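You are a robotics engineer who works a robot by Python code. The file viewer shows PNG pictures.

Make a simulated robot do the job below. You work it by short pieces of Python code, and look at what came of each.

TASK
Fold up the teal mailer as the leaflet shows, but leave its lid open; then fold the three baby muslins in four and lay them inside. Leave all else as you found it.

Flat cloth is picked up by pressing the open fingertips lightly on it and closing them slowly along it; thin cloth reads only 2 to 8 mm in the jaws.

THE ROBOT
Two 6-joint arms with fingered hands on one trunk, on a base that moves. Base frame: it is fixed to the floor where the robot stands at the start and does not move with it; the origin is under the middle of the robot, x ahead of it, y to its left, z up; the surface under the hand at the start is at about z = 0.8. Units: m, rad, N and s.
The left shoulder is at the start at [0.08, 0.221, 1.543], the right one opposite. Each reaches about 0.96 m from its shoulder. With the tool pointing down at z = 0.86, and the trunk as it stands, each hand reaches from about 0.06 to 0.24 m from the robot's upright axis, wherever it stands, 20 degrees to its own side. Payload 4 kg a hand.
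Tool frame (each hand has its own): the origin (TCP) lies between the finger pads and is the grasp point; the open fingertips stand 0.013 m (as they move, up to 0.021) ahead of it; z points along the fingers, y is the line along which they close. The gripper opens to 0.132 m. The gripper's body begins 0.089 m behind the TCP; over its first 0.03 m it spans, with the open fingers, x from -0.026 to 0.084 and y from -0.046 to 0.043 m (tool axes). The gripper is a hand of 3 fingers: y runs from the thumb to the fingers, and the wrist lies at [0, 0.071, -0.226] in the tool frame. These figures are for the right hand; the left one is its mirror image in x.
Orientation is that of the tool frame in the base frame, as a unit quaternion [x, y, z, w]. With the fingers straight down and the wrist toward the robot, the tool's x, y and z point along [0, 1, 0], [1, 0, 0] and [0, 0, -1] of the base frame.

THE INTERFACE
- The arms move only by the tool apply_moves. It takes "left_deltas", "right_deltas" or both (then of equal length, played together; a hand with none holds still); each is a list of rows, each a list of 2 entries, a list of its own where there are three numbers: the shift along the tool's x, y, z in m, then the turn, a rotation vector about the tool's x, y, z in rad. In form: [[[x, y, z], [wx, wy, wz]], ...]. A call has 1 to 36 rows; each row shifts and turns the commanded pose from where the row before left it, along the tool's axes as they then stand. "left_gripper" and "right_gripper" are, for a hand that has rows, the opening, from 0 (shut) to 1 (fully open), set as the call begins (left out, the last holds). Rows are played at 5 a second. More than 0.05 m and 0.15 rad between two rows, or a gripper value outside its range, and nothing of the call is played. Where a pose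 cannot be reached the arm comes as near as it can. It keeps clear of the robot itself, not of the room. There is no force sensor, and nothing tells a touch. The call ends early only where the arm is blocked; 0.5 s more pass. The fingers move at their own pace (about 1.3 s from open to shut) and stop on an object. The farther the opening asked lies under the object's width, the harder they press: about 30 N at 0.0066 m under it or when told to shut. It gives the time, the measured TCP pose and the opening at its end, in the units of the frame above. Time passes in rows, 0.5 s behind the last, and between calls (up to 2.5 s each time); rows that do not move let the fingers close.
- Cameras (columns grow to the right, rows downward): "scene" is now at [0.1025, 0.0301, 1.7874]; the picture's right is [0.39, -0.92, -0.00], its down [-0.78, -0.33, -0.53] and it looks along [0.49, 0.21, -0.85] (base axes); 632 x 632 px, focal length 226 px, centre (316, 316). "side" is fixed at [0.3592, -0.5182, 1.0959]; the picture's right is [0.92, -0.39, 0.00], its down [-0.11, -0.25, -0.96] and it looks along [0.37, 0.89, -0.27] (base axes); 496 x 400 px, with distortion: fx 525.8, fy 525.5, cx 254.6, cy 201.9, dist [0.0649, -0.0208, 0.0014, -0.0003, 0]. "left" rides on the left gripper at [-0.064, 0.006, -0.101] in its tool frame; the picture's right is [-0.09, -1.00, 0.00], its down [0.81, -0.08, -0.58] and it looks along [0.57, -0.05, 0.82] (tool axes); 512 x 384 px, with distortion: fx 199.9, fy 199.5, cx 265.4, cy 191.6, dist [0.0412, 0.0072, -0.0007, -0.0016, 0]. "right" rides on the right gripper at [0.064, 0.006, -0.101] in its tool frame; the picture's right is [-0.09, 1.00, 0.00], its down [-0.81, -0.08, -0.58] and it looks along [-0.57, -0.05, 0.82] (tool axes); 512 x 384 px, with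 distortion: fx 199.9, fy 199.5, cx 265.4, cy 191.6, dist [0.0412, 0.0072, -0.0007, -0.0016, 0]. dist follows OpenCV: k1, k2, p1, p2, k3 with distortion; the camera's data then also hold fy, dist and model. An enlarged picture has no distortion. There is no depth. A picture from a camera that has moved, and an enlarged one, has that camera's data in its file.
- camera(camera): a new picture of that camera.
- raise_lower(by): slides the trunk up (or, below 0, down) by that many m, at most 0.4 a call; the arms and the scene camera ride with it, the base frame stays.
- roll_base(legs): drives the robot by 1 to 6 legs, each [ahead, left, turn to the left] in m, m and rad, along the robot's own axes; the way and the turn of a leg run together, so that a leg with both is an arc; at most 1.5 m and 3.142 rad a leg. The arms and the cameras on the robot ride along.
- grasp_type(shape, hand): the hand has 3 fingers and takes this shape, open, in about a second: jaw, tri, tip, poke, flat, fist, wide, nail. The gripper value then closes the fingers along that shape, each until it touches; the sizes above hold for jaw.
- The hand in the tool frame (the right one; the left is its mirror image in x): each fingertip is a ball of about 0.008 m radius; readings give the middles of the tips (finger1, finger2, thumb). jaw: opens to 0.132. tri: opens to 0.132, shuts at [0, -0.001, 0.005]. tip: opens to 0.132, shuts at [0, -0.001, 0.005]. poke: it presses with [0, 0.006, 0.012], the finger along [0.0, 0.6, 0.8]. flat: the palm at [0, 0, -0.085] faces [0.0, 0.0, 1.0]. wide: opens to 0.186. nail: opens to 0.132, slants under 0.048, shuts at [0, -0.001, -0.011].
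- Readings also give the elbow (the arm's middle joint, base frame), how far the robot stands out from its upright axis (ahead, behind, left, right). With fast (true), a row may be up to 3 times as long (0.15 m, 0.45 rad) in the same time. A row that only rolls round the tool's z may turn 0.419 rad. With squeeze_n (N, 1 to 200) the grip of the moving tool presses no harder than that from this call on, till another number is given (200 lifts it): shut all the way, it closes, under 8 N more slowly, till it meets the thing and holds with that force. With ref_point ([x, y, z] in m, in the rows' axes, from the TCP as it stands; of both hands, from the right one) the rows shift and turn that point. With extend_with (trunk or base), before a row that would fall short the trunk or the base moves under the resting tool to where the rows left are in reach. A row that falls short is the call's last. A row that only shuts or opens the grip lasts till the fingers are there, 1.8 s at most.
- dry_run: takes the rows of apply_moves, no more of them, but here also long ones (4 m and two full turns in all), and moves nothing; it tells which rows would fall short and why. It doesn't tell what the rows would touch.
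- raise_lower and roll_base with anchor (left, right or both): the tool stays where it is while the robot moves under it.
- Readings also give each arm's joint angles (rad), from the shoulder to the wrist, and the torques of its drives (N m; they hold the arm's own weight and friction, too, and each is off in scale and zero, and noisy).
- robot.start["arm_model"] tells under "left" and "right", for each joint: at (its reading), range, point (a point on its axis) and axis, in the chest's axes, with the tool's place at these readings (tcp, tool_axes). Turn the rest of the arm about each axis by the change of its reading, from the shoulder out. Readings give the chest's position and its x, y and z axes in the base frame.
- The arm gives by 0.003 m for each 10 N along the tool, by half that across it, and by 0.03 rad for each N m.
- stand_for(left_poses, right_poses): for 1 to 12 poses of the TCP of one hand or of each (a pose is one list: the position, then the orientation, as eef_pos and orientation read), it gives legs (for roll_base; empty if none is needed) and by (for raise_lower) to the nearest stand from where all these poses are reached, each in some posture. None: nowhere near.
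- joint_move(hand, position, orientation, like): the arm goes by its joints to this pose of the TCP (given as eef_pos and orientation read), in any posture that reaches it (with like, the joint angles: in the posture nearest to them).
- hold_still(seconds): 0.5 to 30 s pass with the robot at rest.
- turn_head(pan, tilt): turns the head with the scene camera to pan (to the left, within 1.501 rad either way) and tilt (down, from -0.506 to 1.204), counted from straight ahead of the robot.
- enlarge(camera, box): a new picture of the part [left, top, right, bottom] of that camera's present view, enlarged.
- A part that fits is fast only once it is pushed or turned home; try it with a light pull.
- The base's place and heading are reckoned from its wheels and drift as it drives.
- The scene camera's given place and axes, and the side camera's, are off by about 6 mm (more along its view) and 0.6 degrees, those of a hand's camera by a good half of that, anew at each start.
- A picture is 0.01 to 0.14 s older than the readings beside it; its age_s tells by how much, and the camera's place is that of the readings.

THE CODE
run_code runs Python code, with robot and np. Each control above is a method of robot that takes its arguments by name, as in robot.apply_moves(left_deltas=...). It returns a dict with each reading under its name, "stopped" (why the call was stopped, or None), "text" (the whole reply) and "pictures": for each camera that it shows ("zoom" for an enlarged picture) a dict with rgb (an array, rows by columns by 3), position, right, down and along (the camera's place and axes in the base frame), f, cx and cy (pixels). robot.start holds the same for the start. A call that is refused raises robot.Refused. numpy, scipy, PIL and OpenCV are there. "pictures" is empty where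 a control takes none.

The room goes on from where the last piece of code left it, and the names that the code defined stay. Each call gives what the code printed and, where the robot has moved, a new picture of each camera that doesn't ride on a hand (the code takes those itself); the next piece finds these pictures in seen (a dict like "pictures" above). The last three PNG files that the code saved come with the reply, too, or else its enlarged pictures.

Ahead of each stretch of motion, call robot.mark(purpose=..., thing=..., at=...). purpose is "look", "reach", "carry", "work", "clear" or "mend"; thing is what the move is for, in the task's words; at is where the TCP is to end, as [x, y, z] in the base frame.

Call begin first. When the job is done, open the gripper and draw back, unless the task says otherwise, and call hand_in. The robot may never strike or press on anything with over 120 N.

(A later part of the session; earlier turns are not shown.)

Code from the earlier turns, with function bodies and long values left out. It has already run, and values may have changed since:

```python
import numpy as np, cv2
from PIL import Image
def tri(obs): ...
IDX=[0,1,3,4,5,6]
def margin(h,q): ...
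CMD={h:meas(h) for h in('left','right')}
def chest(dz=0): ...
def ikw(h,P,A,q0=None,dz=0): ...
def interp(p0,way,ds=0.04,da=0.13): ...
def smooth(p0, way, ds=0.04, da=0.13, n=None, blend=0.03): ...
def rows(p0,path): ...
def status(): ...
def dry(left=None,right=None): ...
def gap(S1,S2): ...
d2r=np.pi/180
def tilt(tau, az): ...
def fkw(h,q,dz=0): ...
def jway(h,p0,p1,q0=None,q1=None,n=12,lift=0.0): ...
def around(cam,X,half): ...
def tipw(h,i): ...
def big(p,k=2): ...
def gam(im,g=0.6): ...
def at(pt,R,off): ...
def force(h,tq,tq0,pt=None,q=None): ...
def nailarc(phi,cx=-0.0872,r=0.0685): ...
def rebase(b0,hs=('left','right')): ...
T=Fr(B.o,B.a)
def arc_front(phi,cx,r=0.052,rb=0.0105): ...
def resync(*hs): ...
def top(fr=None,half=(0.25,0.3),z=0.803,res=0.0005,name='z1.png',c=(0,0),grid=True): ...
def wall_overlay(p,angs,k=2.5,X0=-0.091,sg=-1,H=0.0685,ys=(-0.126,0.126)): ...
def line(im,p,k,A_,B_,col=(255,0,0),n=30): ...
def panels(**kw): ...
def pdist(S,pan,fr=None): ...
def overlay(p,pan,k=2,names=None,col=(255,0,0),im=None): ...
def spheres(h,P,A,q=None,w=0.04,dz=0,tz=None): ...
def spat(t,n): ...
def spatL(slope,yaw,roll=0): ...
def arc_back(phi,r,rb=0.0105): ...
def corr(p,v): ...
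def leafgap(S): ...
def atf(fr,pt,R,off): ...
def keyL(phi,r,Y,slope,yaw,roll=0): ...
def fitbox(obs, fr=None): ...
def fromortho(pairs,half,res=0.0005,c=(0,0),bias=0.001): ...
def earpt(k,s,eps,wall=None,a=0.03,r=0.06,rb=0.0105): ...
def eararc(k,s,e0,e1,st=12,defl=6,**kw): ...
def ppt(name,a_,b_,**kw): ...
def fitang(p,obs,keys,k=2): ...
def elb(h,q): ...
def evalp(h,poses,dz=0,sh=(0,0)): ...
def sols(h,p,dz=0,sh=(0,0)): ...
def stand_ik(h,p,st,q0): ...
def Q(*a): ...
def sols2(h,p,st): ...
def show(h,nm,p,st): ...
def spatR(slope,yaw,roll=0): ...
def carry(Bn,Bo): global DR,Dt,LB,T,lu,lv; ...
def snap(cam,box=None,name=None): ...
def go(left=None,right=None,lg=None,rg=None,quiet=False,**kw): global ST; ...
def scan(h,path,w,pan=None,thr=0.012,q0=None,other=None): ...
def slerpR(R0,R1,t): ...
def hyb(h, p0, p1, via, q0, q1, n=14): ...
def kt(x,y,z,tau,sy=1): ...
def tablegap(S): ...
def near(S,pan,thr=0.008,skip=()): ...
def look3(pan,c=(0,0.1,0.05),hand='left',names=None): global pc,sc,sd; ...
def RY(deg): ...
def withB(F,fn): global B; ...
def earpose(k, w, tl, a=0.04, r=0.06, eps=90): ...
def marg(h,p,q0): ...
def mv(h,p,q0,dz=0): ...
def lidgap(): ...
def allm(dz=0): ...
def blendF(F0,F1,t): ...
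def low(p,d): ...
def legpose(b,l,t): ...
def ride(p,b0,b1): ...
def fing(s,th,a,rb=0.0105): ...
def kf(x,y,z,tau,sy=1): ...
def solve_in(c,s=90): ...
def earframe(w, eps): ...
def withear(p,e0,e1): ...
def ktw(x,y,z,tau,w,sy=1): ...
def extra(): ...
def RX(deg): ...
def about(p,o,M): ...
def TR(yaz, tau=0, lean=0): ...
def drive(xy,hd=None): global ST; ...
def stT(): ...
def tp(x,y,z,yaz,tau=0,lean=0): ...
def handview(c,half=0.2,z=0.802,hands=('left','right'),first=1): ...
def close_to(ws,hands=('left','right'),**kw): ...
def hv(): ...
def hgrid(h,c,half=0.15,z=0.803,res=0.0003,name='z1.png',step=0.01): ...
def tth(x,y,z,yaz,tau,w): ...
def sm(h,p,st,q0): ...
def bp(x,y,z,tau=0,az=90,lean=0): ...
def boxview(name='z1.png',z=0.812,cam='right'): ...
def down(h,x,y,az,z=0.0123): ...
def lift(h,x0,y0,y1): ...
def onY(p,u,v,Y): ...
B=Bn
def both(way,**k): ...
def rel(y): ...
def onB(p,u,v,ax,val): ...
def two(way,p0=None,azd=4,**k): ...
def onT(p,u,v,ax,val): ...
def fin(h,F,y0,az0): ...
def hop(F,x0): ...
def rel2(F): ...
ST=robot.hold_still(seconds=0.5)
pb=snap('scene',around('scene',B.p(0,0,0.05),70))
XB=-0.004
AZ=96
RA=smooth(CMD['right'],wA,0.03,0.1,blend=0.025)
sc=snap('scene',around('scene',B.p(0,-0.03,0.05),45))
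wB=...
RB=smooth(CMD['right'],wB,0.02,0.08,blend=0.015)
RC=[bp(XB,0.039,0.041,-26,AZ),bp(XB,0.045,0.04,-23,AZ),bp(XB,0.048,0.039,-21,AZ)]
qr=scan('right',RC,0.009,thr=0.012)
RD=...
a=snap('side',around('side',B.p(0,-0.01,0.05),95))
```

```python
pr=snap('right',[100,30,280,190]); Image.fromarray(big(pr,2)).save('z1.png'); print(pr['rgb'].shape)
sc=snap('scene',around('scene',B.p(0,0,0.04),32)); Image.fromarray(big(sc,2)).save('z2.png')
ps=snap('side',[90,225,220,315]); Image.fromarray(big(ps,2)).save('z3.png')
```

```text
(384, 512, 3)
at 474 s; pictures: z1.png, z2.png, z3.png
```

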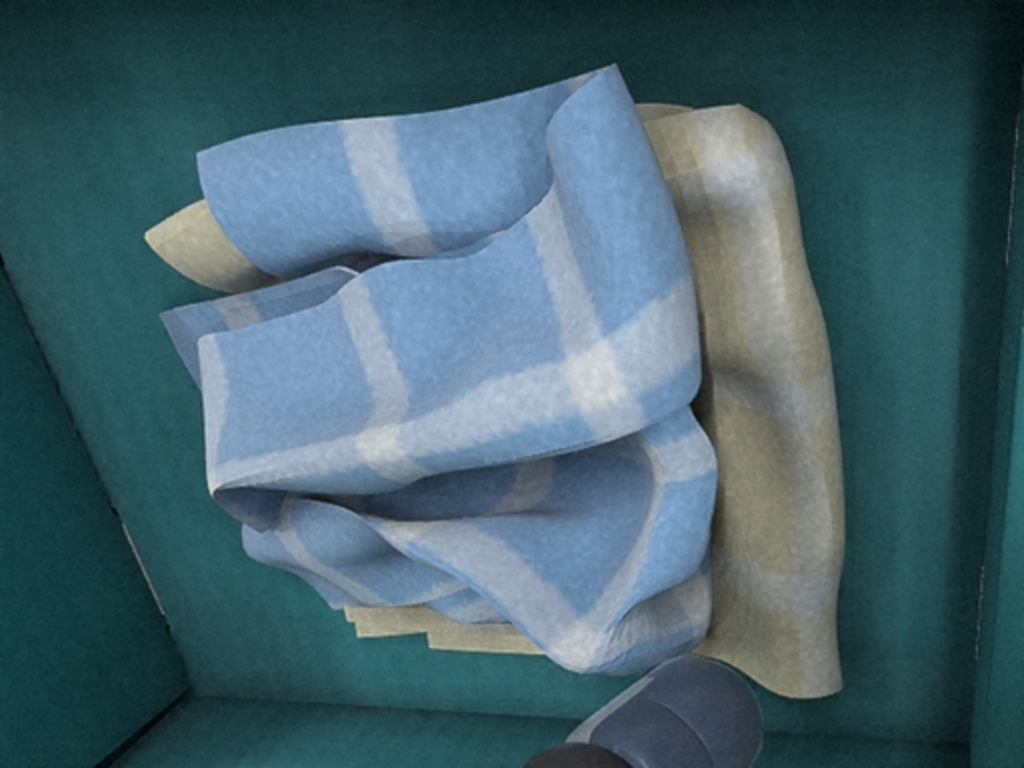

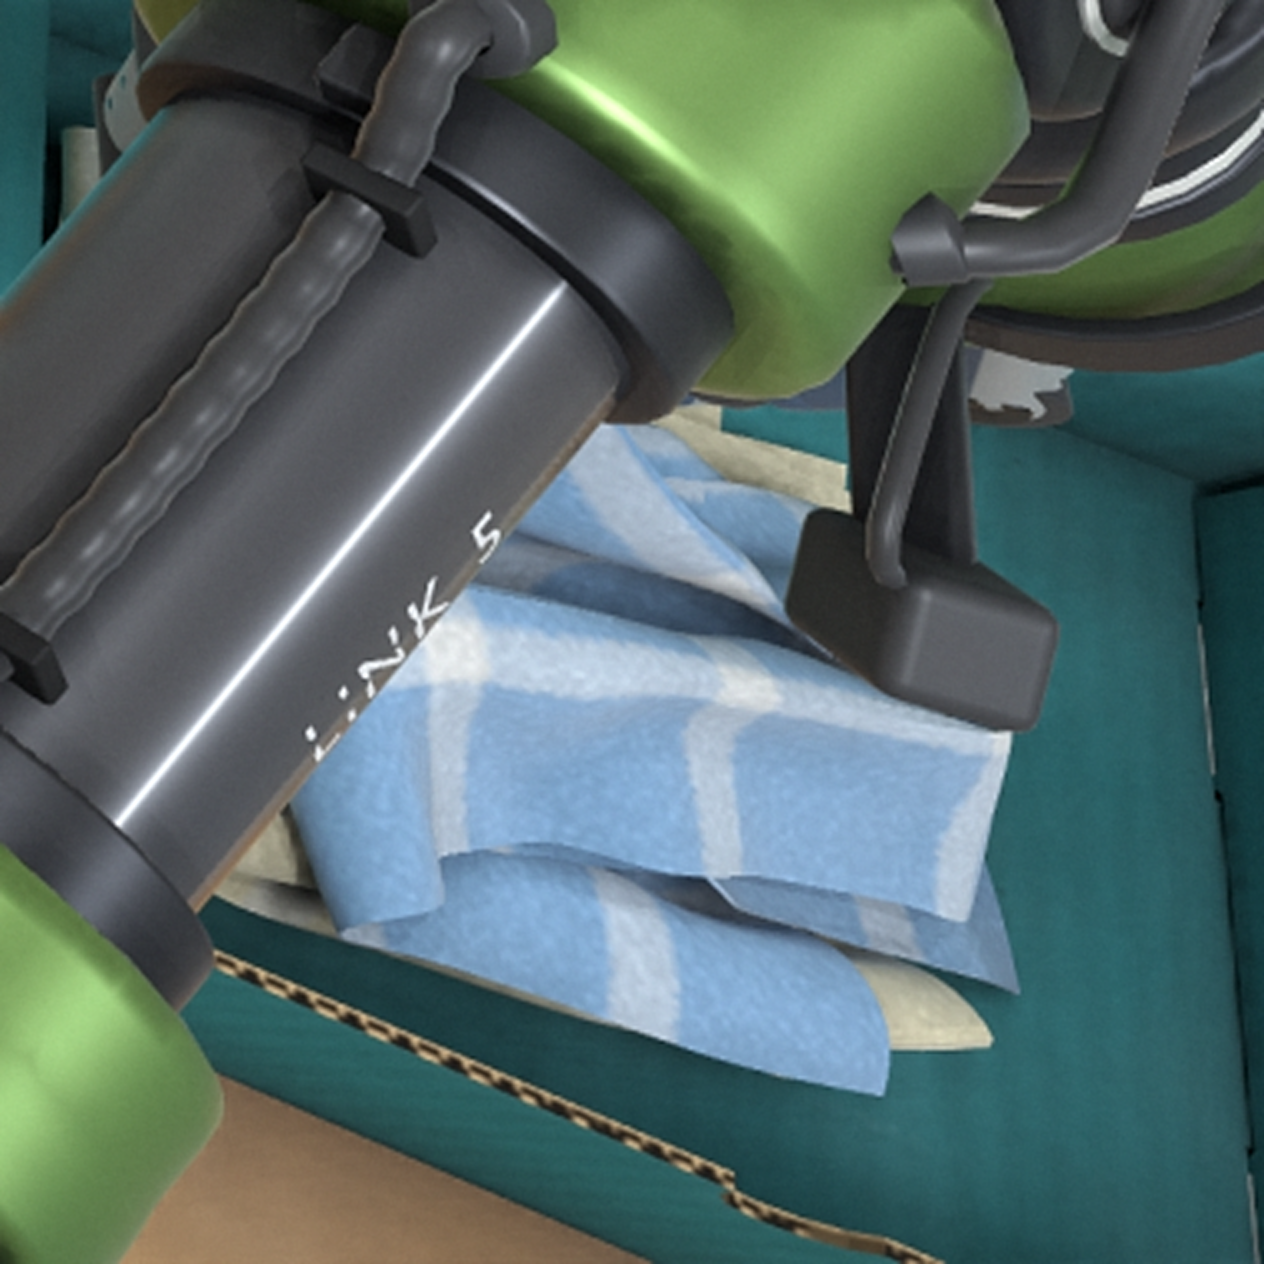

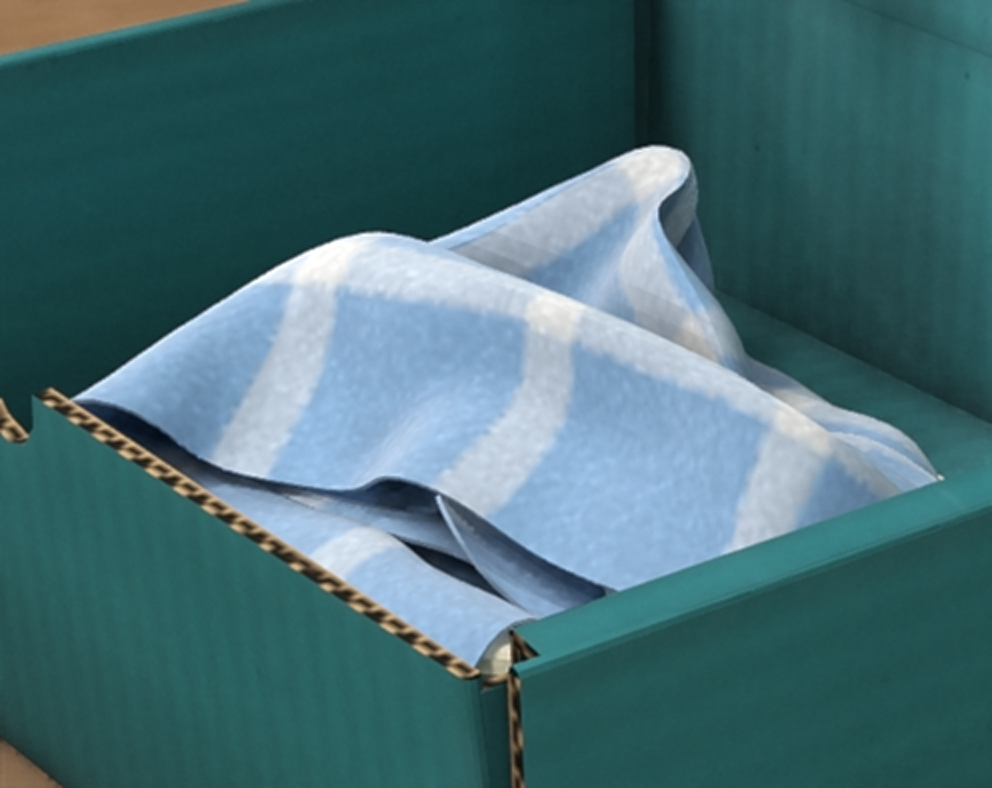

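```python
pts={'crest3':((595,378),(455,645),(320,268)),'crest2':((380,443),(745,690),(553,315)),'crest1':((215,478),(1003,740),(800,428)),
'edge3':((540,207),(452,855),(243,470)),'edge2':((352,280),(720,878),(470,505)),'edge1':((205,337),(955,918),None),
'farpeak':((580,650),None,(655,170)),'bottom corner':((196,153),(886,1095),None),'inner corner':((160,314),(1020,995),None),'fold near':((616,66),(343,935),(80,400)),'bot stripe':((385,190),(640,950),(350,550))}
for k,v in pts.items():
    obs=[(p_,u[0]/2,u[1]/2) for p_,u in zip((pr,sc,ps),v) if u]
    X,e=tri(obs); print(k,B.inv(X).round(3),np.round(e,0))
```

```text
crest3 [-0.024  0.044  0.054] [ 3. 11.  9.]
crest2 [-0.01  -0.002  0.055] [3. 8. 5.]
crest1 [ 0.004 -0.049  0.047] [ 5. 10.  3.]
edge3 [-0.049  0.028  0.03 ] [4. 8. 6.]
edge2 [-0.034 -0.013  0.033] [5. 7. 1.]
edge1 [-0.024 -0.048  0.036] [5. 8.]
farpeak [0.033 0.034 0.057] [1. 2.]
bottom corner [-0.057 -0.039  0.032] [5. 7.]
inner corner [-0.023 -0.076  0.012] [5. 8.]
fold near [-0.071  0.049  0.039] [ 7.  5. 10.]
bot stripe [-0.05  -0.004  0.027] [4. 7. 2.]
at 474 s; pictures: none, as the robot has not moved
```

```python
q0=np.array(ST['right_joint angles'])
for az in(17,30):
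  for t in(12,16,20):
    p=bp(-0.006,-0.02,0.043,t,az); q,e=ikw('right',*p,np.array([0.6,0.5,0,1.1,-0.5,-1.3,-1.0]))
    print(az,t,q[IDX].round(2),round(e,4),round(margin('right',q),2),near(spheres('right',*p,q,0.022),panels(),0.025))
for x,z,t in((-0.045,0.065,6),(-0.052,0.058,4),(-0.045,0.047,3)):
    p=bp(x,-0.028,z,t,17); q,e=ikw('right',*p,q); print(x,z,t,round(e,4),round(margin('right',q),2),near(spheres('right',*p,q,0.0),panels(),0.025),'|',near(spheres('right',*p,q,0.022),panels(),0.025))
X,e=tri([(snap('side'),186,46),(pb,850/2,35/2)]); print(B.inv(X),e)
print([ (k,(v[0]).round(3)) for k,v in panels().items() if k in('lid','tuck')])
```

```text
17 12 [ 0.76  0.65  0.64 -0.42 -1.56 -0.97] 0.0 0.44 base:22(#0) table:25(#0)
17 16 [ 0.79  0.61  0.73 -0.36 -1.55 -1.01] 0.0 0.46 base:20(#0) f:24(#5) table:23(#0)
17 20 [ 0.81  0.57  0.79 -0.31 -1.53 -1.04] 0.0 0.47 base:19(#0) f:23(#5) table:22(#0)
30 12 [ 0.76  0.63  0.69 -0.47 -1.49 -1.17] 0.0 0.52 base:22(#0) table:25(#0)
30 16 [ 0.78  0.6   0.74 -0.4  -1.47 -1.21] 0.0 0.53 base:20(#0) table:23(#0)
30 20 [ 0.81  0.58  0.78 -0.34 -1.46 -1.25] 0.0 0.55 base:19(#0) table:22(#0)
-0.045 0.065 6 0.0 0.29 f:14(#4) | f:8(#3)
-0.052 0.058 4 0.0 0.3 f:5(#4) | f:-1(#3)
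-0.045 0.047 3 0.0 0.35 f:4(#5) | f:-1(#4)
[0.1121 0.1101 0.3031] [0.8062536217768174, 1.978495634883524]
[('lid', array([0.096, 0.   , 0.069])), ('tuck', array([0.111, 0.   , 0.246]))]
at 474 s; pictures: none, as the robot has not moved
```

```python
robot.mark(purpose='mend',thing='blue baby muslin (smooth the pleat)',at=[float(v) for v in B.p(-0.006,-0.02,0.043)])
R1=smooth(CMD['right'],[bp(-0.015,0.05,0.135,4,60),bp(-0.008,-0.012,0.10,10,22),bp(-0.006,-0.02,0.082,10,17)],0.03,0.13,blend=0.02)
qr=scan('right',R1,0.026,thr=0.015); assert min(margin('right',q) for q in qr)>0.1
assert all(min(d for d,i in pdist(spheres('right',P,A,q,0.03),panels()).values())>0.006 for (P,A),q in zip(R1,qr))
go(right=R1,rg=0.024/0.132,quiet=True); status()
pr=snap('right'); Image.fromarray(big(pr,2)).save('z1.png')
ps=snap('side',[100,190,250,315]); Image.fromarray(big(ps,2)).save('z2.png')
sc=snap('scene',around('scene',B.p(0,0,0.04),32)); Image.fromarray(np.asarray(sc['rgb'])).save('z3.png')
```

```text
right rows 12 err 0.0000 margin 0.24 jump 0.13 q end [ 0.75  0.61  0.83 -0.45 -1.72 -1.02]
left tcp [-0.0147  0.851   0.1204] off mm [ 0.7 -2.1  1.4] rot [ 0.    -0.003 -0.001] w 0.0353
   tips [[-0.0436, 0.8511, 0.1158], [-0.0333, 0.8296, 0.1149], [0.0098, 0.8621, 0.1167]] tool [[-0.0121, 0.0263, 0.0045], [0.0117, 0.0258, 0.0054], [0.0001, -0.0269, 0.0038]]
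   q [-0.005, -0.106, 0.0, 1.908, -0.281, -1.155, -2.705] tq [-0.87, 8.25, 0.19, 7.21, -0.25, 0.46, -0.22]
right tcp [-0.004  -0.0217  0.0811] off mm [ 1.  -1.7  0.1] rot [0.004 0.    0.   ] w 0.0232
   tips [[0.0129, -0.0044, 0.0797], [0.0192, -0.0271, 0.0782], [-0.0228, -0.028, 0.074]] tool [[0.0116, 0.0206, 0.0051], [-0.012, 0.0197, 0.0064], [-0.0006, -0.0208, 0.0035]]
   q [0.756, 0.607, 0.0, 0.845, -0.443, -1.724, -1.035] tq [-1.09, 19.87, -1.7, 6.09, -0.31, -0.34, -0.09]
t 477.2 stopped None chest [-0.1532, 0.4839, 1.4821] [-0.1583, 0.4809, 0.351]
at 477 s; pictures: scene, side, z1.png, z2.png, z3.png
```

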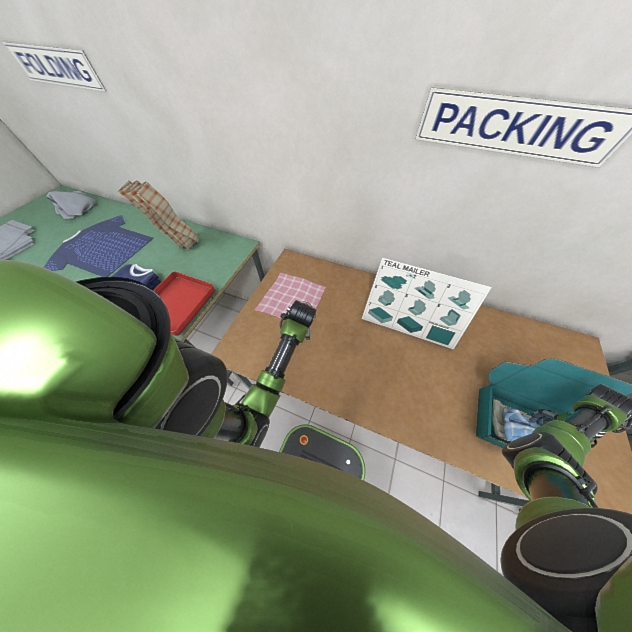

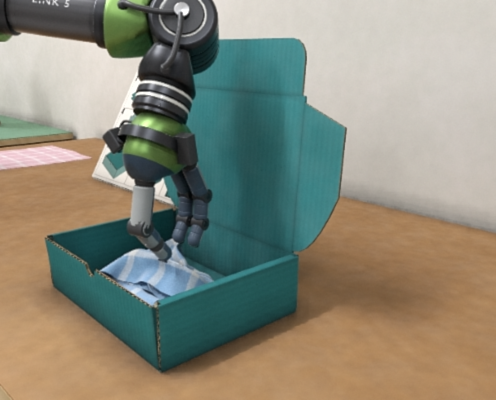

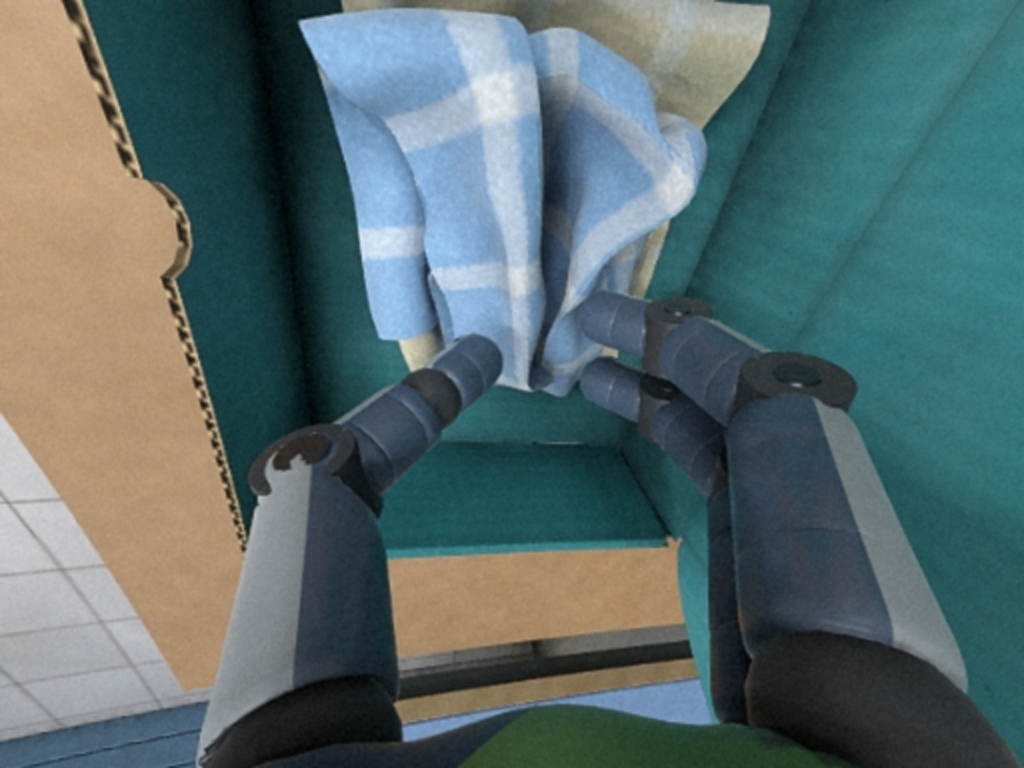

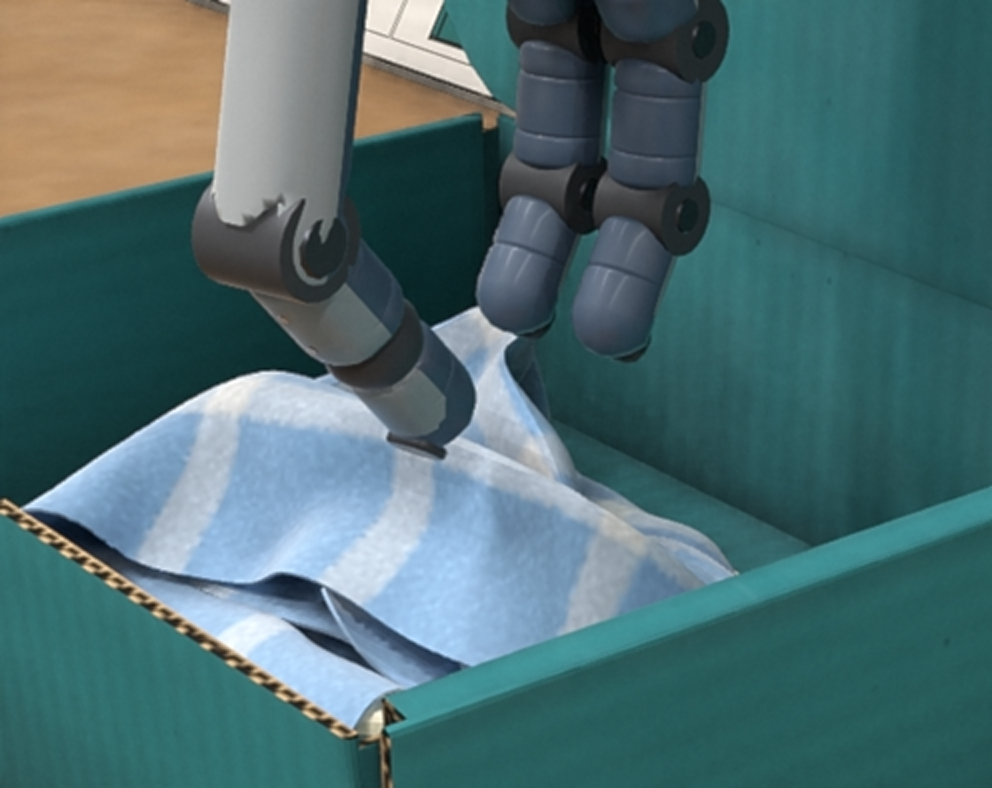

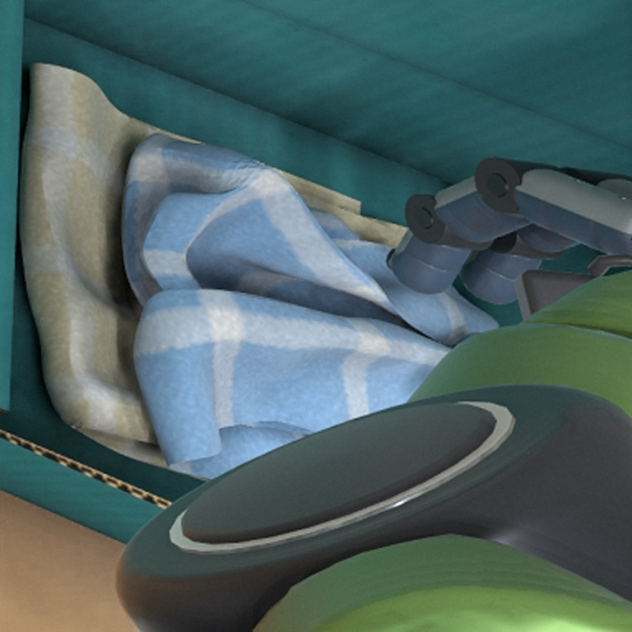

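```python
R1=[bp(-0.003,-0.014,0.08,10,13),bp(0.002,-0.005,0.074,10,8),bp(0.005,0.0,0.065,10,6),bp(0.006,0.002,0.054,10,6),bp(0.006,0.002,0.044,10,6),bp(0.006,0.002,0.039,10,6)]
qr=scan('right',R1,0.004,thr=0.015)
R2=[bp(0.006,0.002,z,10,6) for z in(0.039,0.04,0.042,0.043,0.043)]
scan('right',R2,0.075,thr=0.015,q0=qr[-1])
assert all(min(d for d,i in pdist(spheres('right',P,A,q,0.004),panels()).values())>0.006 for (P,A),q in zip(R1,qr))
go(right=R1,rg=0.003/0.132,quiet=True); status()
Image.fromarray(big(snap('right'),2)).save('z1.png')
ps=snap('side',[100,190,250,315]); Image.fromarray(big(ps,2)).save('z2.png')
```

```text
right rows 6 err 0.0000 margin 0.24 jump 0.10 q end [ 0.71  0.68  0.57 -0.37 -1.64 -0.74]
4 [0.007 0.002 0.043] tuck:15(#35)   
5 [0.007 0.002 0.038] tuck:14(#35)   
right rows 5 err 0.0000 margin 0.35 jump 0.02 q end [ 0.71  0.67  0.61 -0.37 -1.66 -0.75]
0 [0.007 0.002 0.038] base:14(#0) tuck:14(#35)   
1 [0.007 0.002 0.039] base:15(#0) tuck:14(#35)   
2 [0.007 0.002 0.041] tuck:15(#35)   
3 [0.007 0.002 0.042] tuck:15(#35)   
4 [0.007 0.002 0.042] tuck:15(#35)   
left tcp [-0.0148  0.8512  0.1205] off mm [ 0.5 -1.9  1.5] rot [ 0.    -0.003 -0.001] w 0.0353
   tips [[-0.0438, 0.8512, 0.1159], [-0.0334, 0.8298, 0.115], [0.0097, 0.8623, 0.1168]] tool [[-0.0121, 0.0263, 0.0045], [0.0117, 0.0258, 0.0054], [0.0001, -0.0269, 0.0038]]
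   q [-0.005, -0.106, 0.0, 1.908, -0.281, -1.155, -2.705] tq [-0.27, 8.18, 0.56, 7.4, -0.28, 0.45, -0.2]
right tcp [0.0076 0.0011 0.0389] off mm [ 0.6 -0.9  0.9] rot [ 0.004  0.002 -0.002] w 0.0
   tips [[0.013, 0.0138, 0.0362], [0.0162, -0.0099, 0.0363], [0.0019, 0.0003, 0.0347]] tool [[0.0121, 0.0061, 0.0039], [-0.0118, 0.0068, 0.0038], [-0.0002, -0.0064, 0.0031]]
   q [0.719, 0.677, 0.0, 0.59, -0.365, -1.646, -0.754] tq [-0.53, 20.31, -1.55, 5.82, -0.33, -0.24, -0.11]
t 479.0 stopped None chest [-0.1532, 0.4841, 1.4821] [-0.1583, 0.4809, 0.351]
at 479 s; pictures: scene, side, z1.png, z2.png
```

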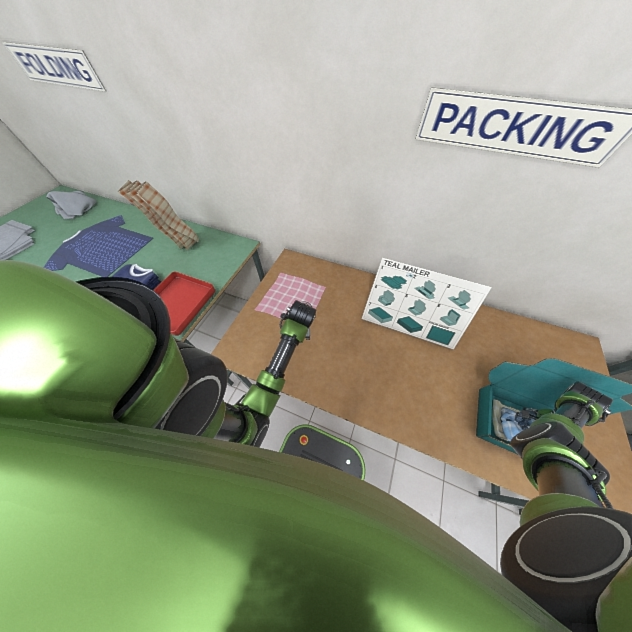

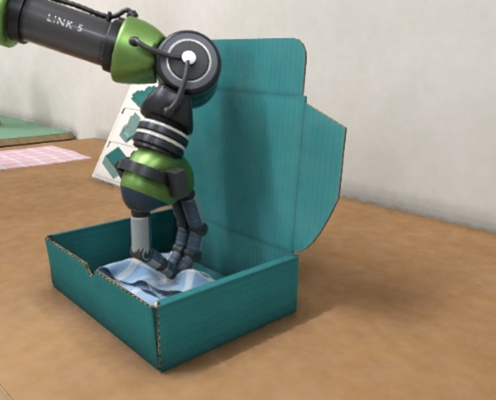

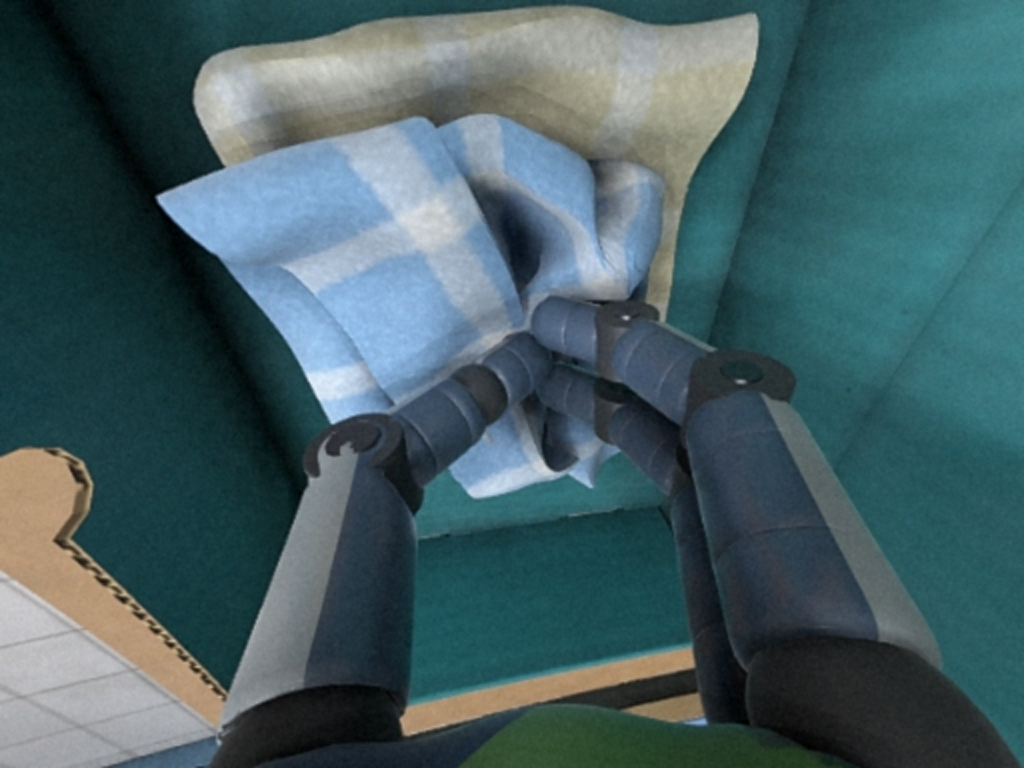

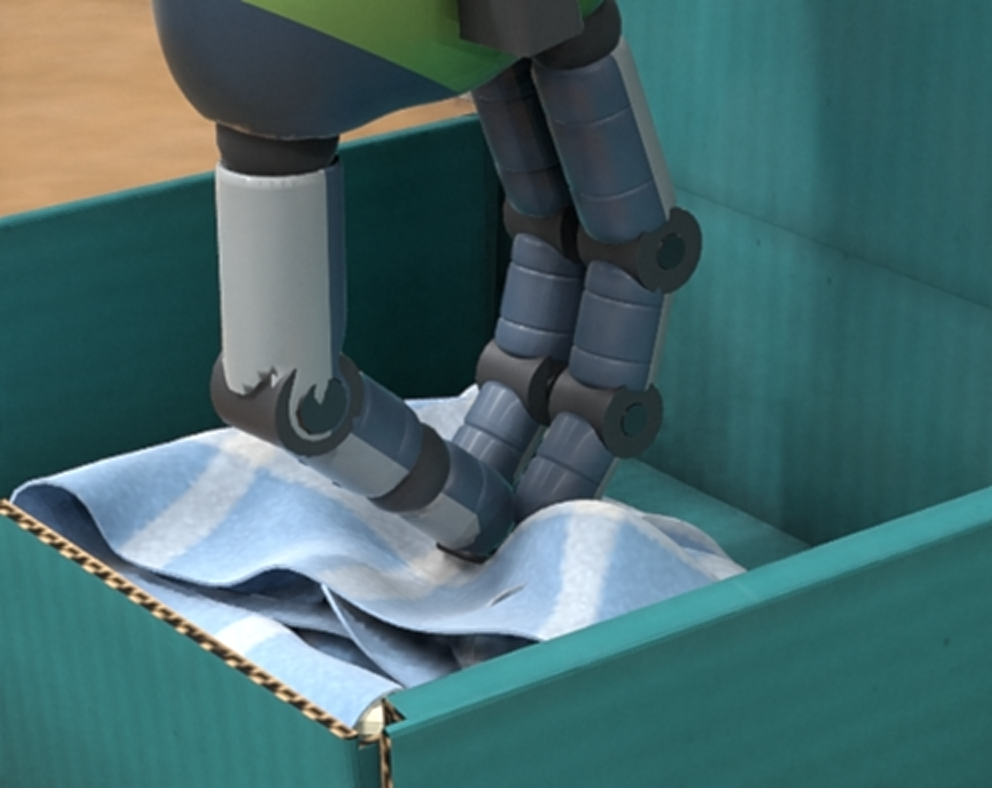

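```python
R2=[bp(0.006,0.002,z,t,6) for z,t in((0.035,9.5),(0.034,9),(0.034,8.5),(0.035,8),(0.036,8))]
qr=scan('right',R2,0.075,thr=0.012)
assert min(d for k,(d,i) in pdist(spheres('right',*R2[-1],qr[-1],0.075),panels()).items() if k!='base')>0.004
go(right=R2,rg=0.075/0.132,quiet=True); status()
Image.fromarray(big(snap('right'),2)).save('z1.png')
ps=snap('side',[100,190,250,315]); Image.fromarray(big(ps,2)).save('z2.png')
```

```text
right rows 5 err 0.0000 margin 0.38 jump 0.08 q end [ 0.7   0.75  0.43 -0.38 -1.6  -0.71]
0 [0.007 0.002 0.034] base:10(#0) tuck:12(#35)   
1 [0.007 0.002 0.033] base:9(#0) lid:11(#35) tuck:10(#35)   
2 [0.007 0.002 0.033] base:10(#0) lid:9(#35) tuck:8(#35)   
3 [0.007 0.002 0.034] base:11(#0) lid:8(#35) tuck:6(#35)   
4 [0.007 0.002 0.035] lid:8(#35) tuck:6(#35)   
left tcp [-0.0147  0.8511  0.1204] off mm [ 0.6 -2.   1.4] rot [ 0.    -0.003 -0.001] w 0.0353
   tips [[-0.0437, 0.8512, 0.1158], [-0.0333, 0.8298, 0.1149], [0.0098, 0.8622, 0.1167]] tool [[-0.0121, 0.0263, 0.0045], [0.0117, 0.0258, 0.0054], [0.0001, -0.0269, 0.0038]]
   q [-0.005, -0.106, 0.0, 1.908, -0.281, -1.155, -2.705] tq [-0.7, 8.35, 0.3, 7.11, -0.28, 0.46, -0.18]
right tcp [0.0084 0.0009 0.0351] off mm [ 1.4 -1.1  0.1] rot [-0.002 -0.005 -0.   ] w 0.0747
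   tips [[0.0528, 0.0189, 0.0371], [0.0543, -0.006, 0.0369], [-0.0373, -0.0032, 0.0237]] tool [[0.0132, 0.0458, 0.0046], [-0.0117, 0.0447, 0.0047], [0.0007, -0.0471, 0.0047]]
   q [0.707, 0.726, 0.0, 0.483, -0.382, -1.614, -0.723] tq [-0.77, 21.34, -1.24, 5.84, -0.22, -0.33, -0.13]
t 480.7 stopped None chest [-0.153, 0.4841, 1.4821] [-0.1583, 0.4809, 0.351]
at 481 s; pictures: scene, side, z1.png, z2.png
```

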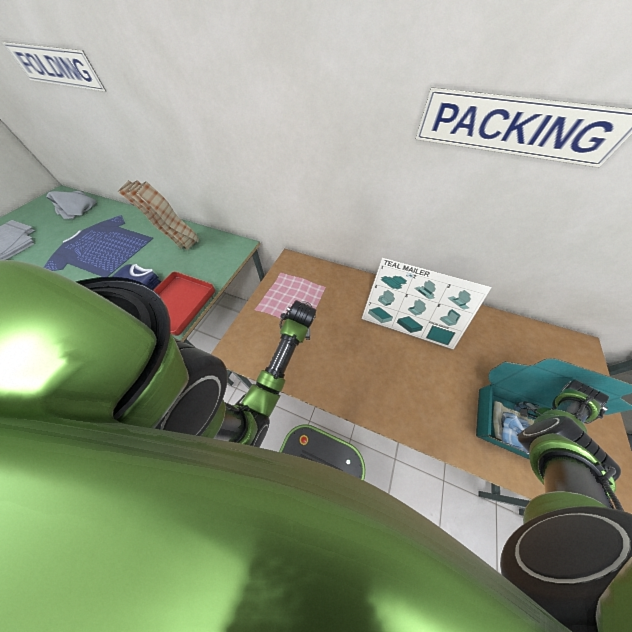

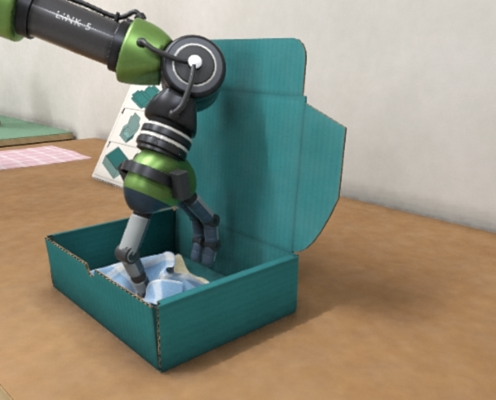

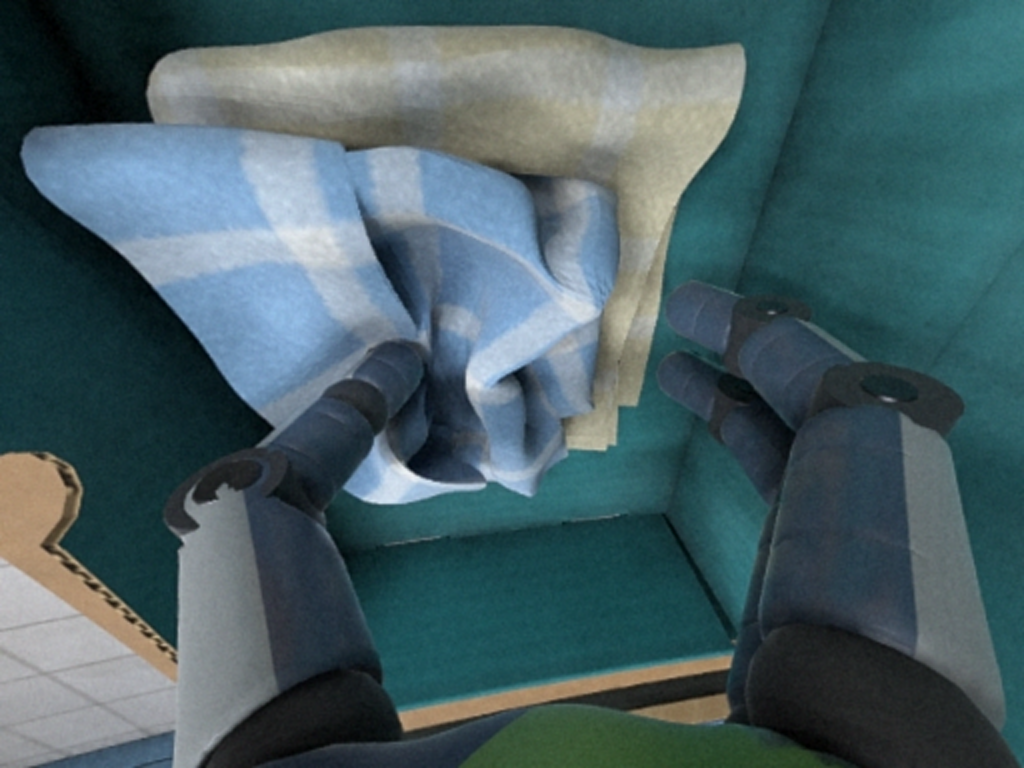

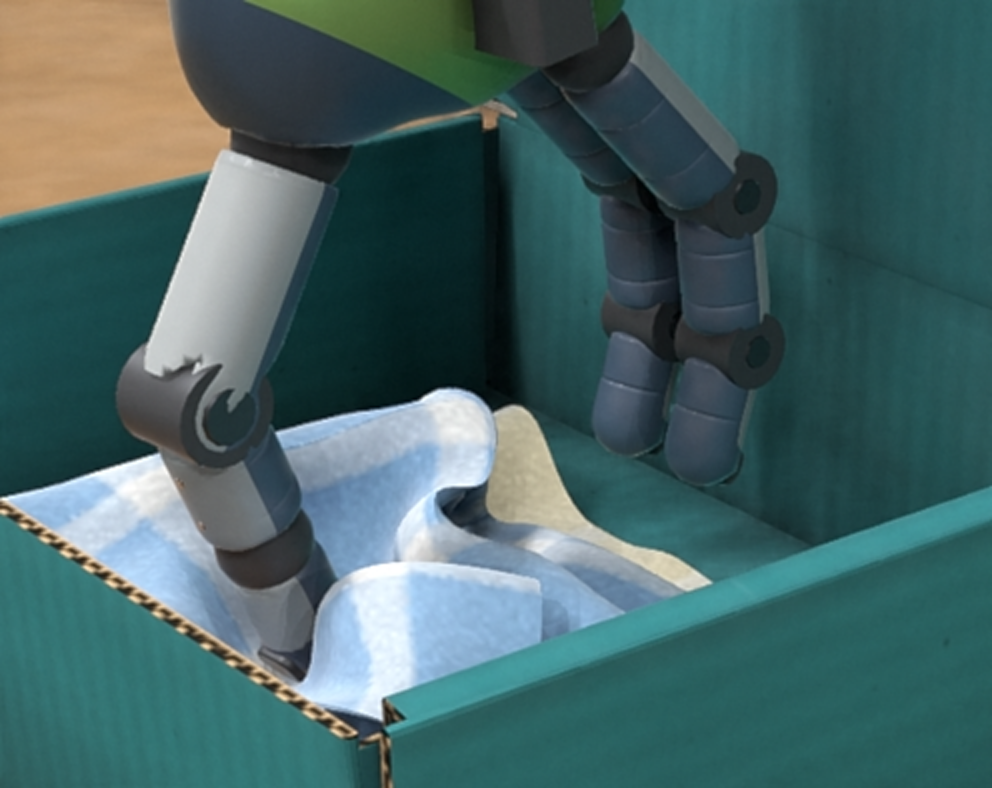

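```python
robot.mark(purpose='clear',thing='blue baby muslin',at=[float(v) for v in B.p(0.0,0.02,0.105)])
R1=smooth(CMD['right'],[bp(0.005,0.002,0.06,10,6),bp(0.0,0.015,0.105,13,14)],0.025,0.1,n=5,blend=0.015)
qr=scan('right',R1,0.075,thr=0.012)
go(right=R1,quiet=True); status()
pr=boxview('z1.png',0.825)
ps=snap('side',[90,225,220,315]); Image.fromarray(big(ps,2)).save('z2.png')
sc=snap('scene',around('scene',B.p(0,0,0.04),32)); Image.fromarray(np.asarray(sc['rgb'])).save('z3.png')
```

```text
right rows 5 err 0.0000 margin 0.14 jump 0.19 q end [ 0.71  0.5   1.09 -0.39 -1.86 -0.99]
0 [0.007 0.002 0.044] tuck:10(#35)   
left tcp [-0.0148  0.8513  0.1204] off mm [ 0.6 -1.8  1.4] rot [ 0.    -0.003 -0.001] w 0.0353
   tips [[-0.0437, 0.8513, 0.1158], [-0.0334, 0.8299, 0.1149], [0.0097, 0.8624, 0.1167]] tool [[-0.0121, 0.0263, 0.0045], [0.0117, 0.0258, 0.0054], [0.0001, -0.0269, 0.0038]]
   q [-0.005, -0.106, 0.0, 1.908, -0.281, -1.155, -2.704] tq [-0.86, 8.47, -0.1, 7.11, -0.19, 0.49, -0.19]
right tcp [0.001  0.0148 0.1047] off mm [ 0.  -0.2  0.7] rot [-0.005  0.002 -0.   ] w 0.0747
   tips [[0.0421, 0.0387, 0.1103], [0.0471, 0.0142, 0.1101], [-0.0427, 0.0046, 0.0897]] tool [[0.0132, 0.0458, 0.0046], [-0.0117, 0.0447, 0.0047], [0.0007, -0.0471, 0.0047]]
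   q [0.717, 0.494, 0.0, 1.105, -0.394, -1.868, -0.998] tq [-0.66, 18.86, -1.41, 6.9, -0.41, -0.25, -0.13]
t 482.2 stopped None chest [-0.1535, 0.4842, 1.4821] [-0.1583, 0.4809, 0.351]
at 482 s; pictures: scene, side, z1.png, z2.png, z3.png
```

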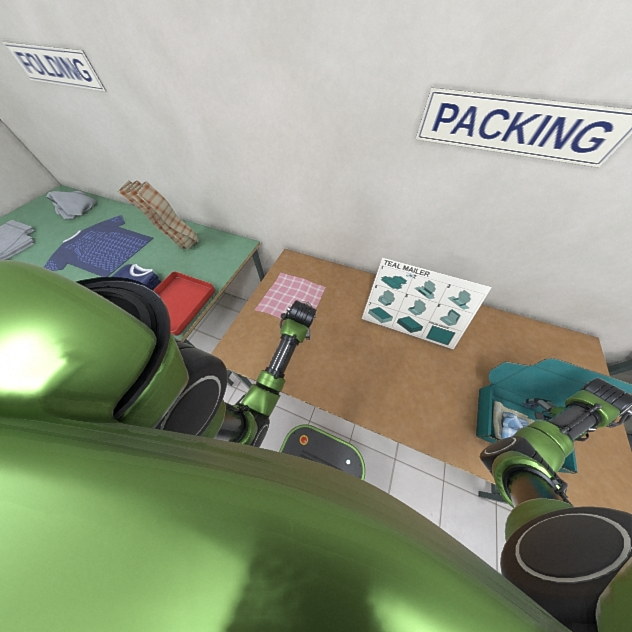

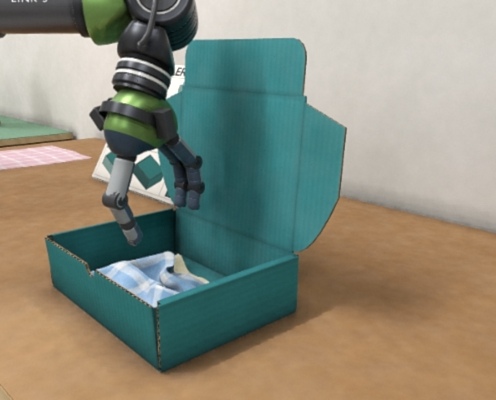

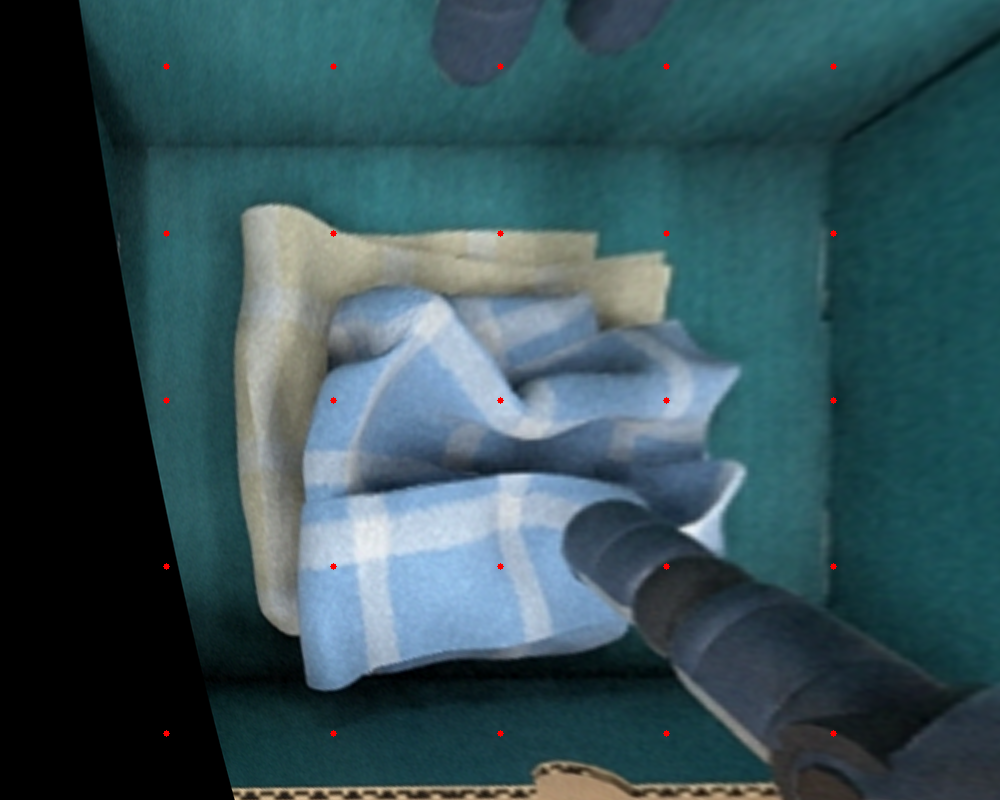

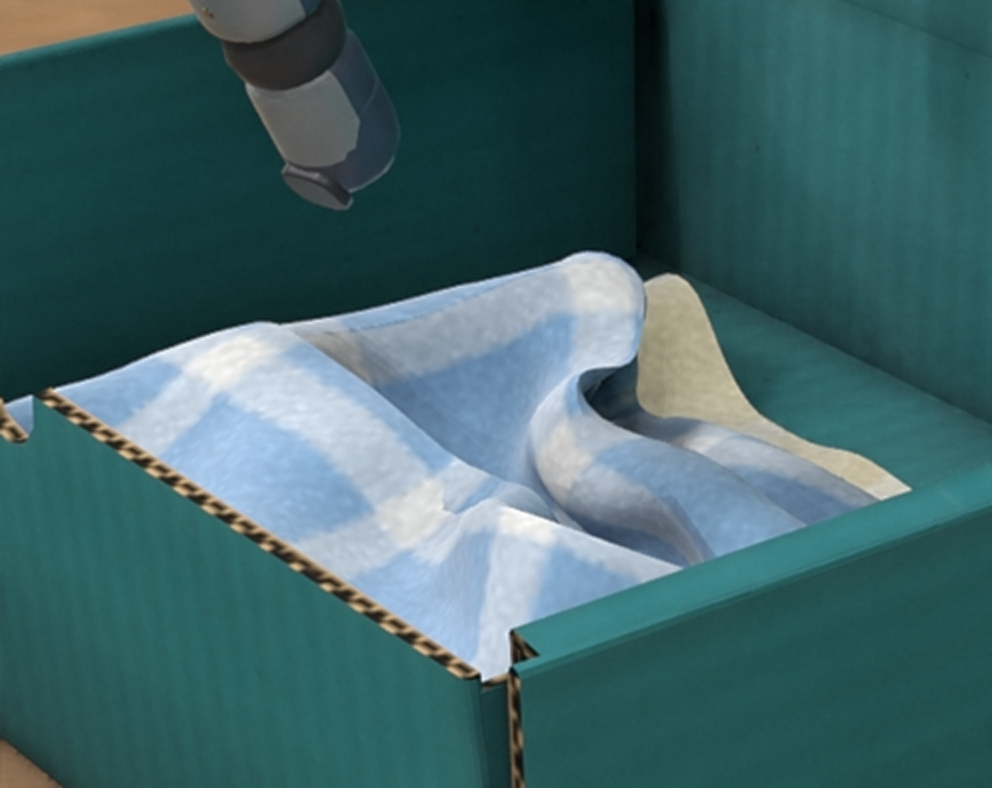

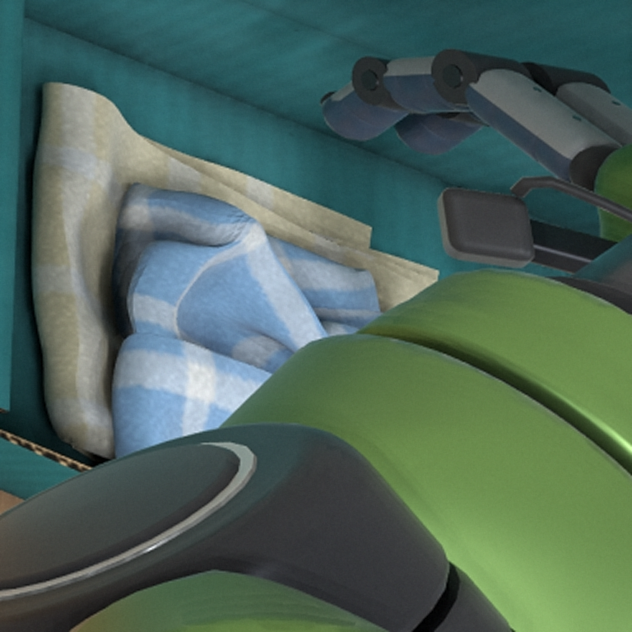

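```python
b=T.inv(np.r_[ST['robot x, y, heading'][:2],0.8]); print(b)
print(TR(180,0,5)[:,2]@T.R)
def pair(x,y,z,s,t,ln,da,th=0):
    # two hands s apart about (x,y), line turned by th; ln: wrists lean apart; da: wrists swing apart
    u=np.array([-np.sin(th*d2r),np.cos(th*d2r)])*s/2
    return tp(x+u[0],y+u[1],z,180+th-da,t,ln),tp(x-u[0],y-u[1],z,180+th+da,t,-ln)
ql0=np.array([-0.5,-0.14,0,1.62,-0.3,-0.9,-2.4]); qr0=ql0.copy()
for s,ln,da in((0.10,0,0),(0.095,3,5),(0.09,4,8),(0.09,6,0),(0.08,6,8)):
    L,R=pair(-0.17,0.6,0.013,s,1.5,ln,da); q1,_=ikw('left',*L,ql0); q2,_=ikw('right',*R,qr0)
    print(s,ln,da,'z dir L',(L[1][:,2]@T.R).round(2),'margins',round(margin('left',q1),2),round(margin('right',q2),2),'gap',round(gap(spheres('left',*L,q1,0.045),spheres('right',*R,q2,0.045)),3))
    Lm,Rm=pair(-0.17,0.6,0.10,0.24,0,0,-8); L2,R2=pair(-0.17,0.6,0.06,s,1.5,ln,da)
    Lp=interp(CMD['left'],[(*Lm,8),(*L2,3),(*L,1)],1,1); Rp=interp(CMD['right'],[(*bp(-0.03,0.2,0.15,0,90),4),(*Rm,4),(*R2,3),(*R,1)],1,1)
    try: dry(Lp,Rp)
    except Exception as e: print('ERR',e)
```

```text
[-0.6145  0.6007  0.    ]
[-0.     -0.0872 -0.9962]
0.1 0 0 z dir L [-0.03  0.   -1.  ] margins 0.53 0.52 gap -0.02
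every row is in reach
left fingertips at the last pose, as now bent (base frame): [[0.214, 0.685, 0.808], [0.222, 0.663, 0.808], [0.268, 0.692, 0.808]]
right fingertips at the last pose, as now bent (base frame): [[0.238, 0.561, 0.809], [0.23, 0.584, 0.809], [0.321, 0.605, 0.808]]
0.095 3 5 z dir L [-0.03 -0.05 -1.  ] margins 0.39 0.38 gap 0.01
every row is in reach
left fingertips at the last pose, as now bent (base frame): [[0.215, 0.685, 0.808], [0.221, 0.662, 0.809], [0.269, 0.688, 0.808]]
right fingertips at the last pose, as now bent (base frame): [[0.239, 0.56, 0.808], [0.23, 0.582, 0.81], [0.318, 0.611, 0.808]]
0.09 4 8 z dir L [-0.04 -0.07 -1.  ] margins 0.3 0.29 gap 0.013
every row is in reach
left fingertips at the last pose, as now bent (base frame): [[0.216, 0.684, 0.808], [0.221, 0.661, 0.809], [0.27, 0.684, 0.808]]
right fingertips at the last pose, as now bent (base frame): [[0.24, 0.561, 0.808], [0.23, 0.583, 0.81], [0.316, 0.616, 0.808]]
0.09 6 0 z dir L [-0.03 -0.1  -0.99] margins 0.49 0.48 gap 0.017
every row is in reach
left fingertips at the last pose, as now bent (base frame): [[0.216, 0.68, 0.807], [0.224, 0.657, 0.81], [0.269, 0.687, 0.808]]
right fingertips at the last pose, as now bent (base frame): [[0.236, 0.566, 0.808], [0.228, 0.589, 0.81], [0.319, 0.61, 0.808]]
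0.08 6 8 z dir L [-0.04 -0.1  -0.99] margins 0.29 0.28 gap 0.011
every row is in reach
left fingertips at the last pose, as now bent (base frame): [[0.218, 0.679, 0.807], [0.223, 0.656, 0.81], [0.272, 0.679, 0.808]]
right fingertips at the last pose, as now bent (base frame): [[0.238, 0.566, 0.808], [0.228, 0.587, 0.81], [0.314, 0.621, 0.808]]
at 482 s; pictures: scene, side
```

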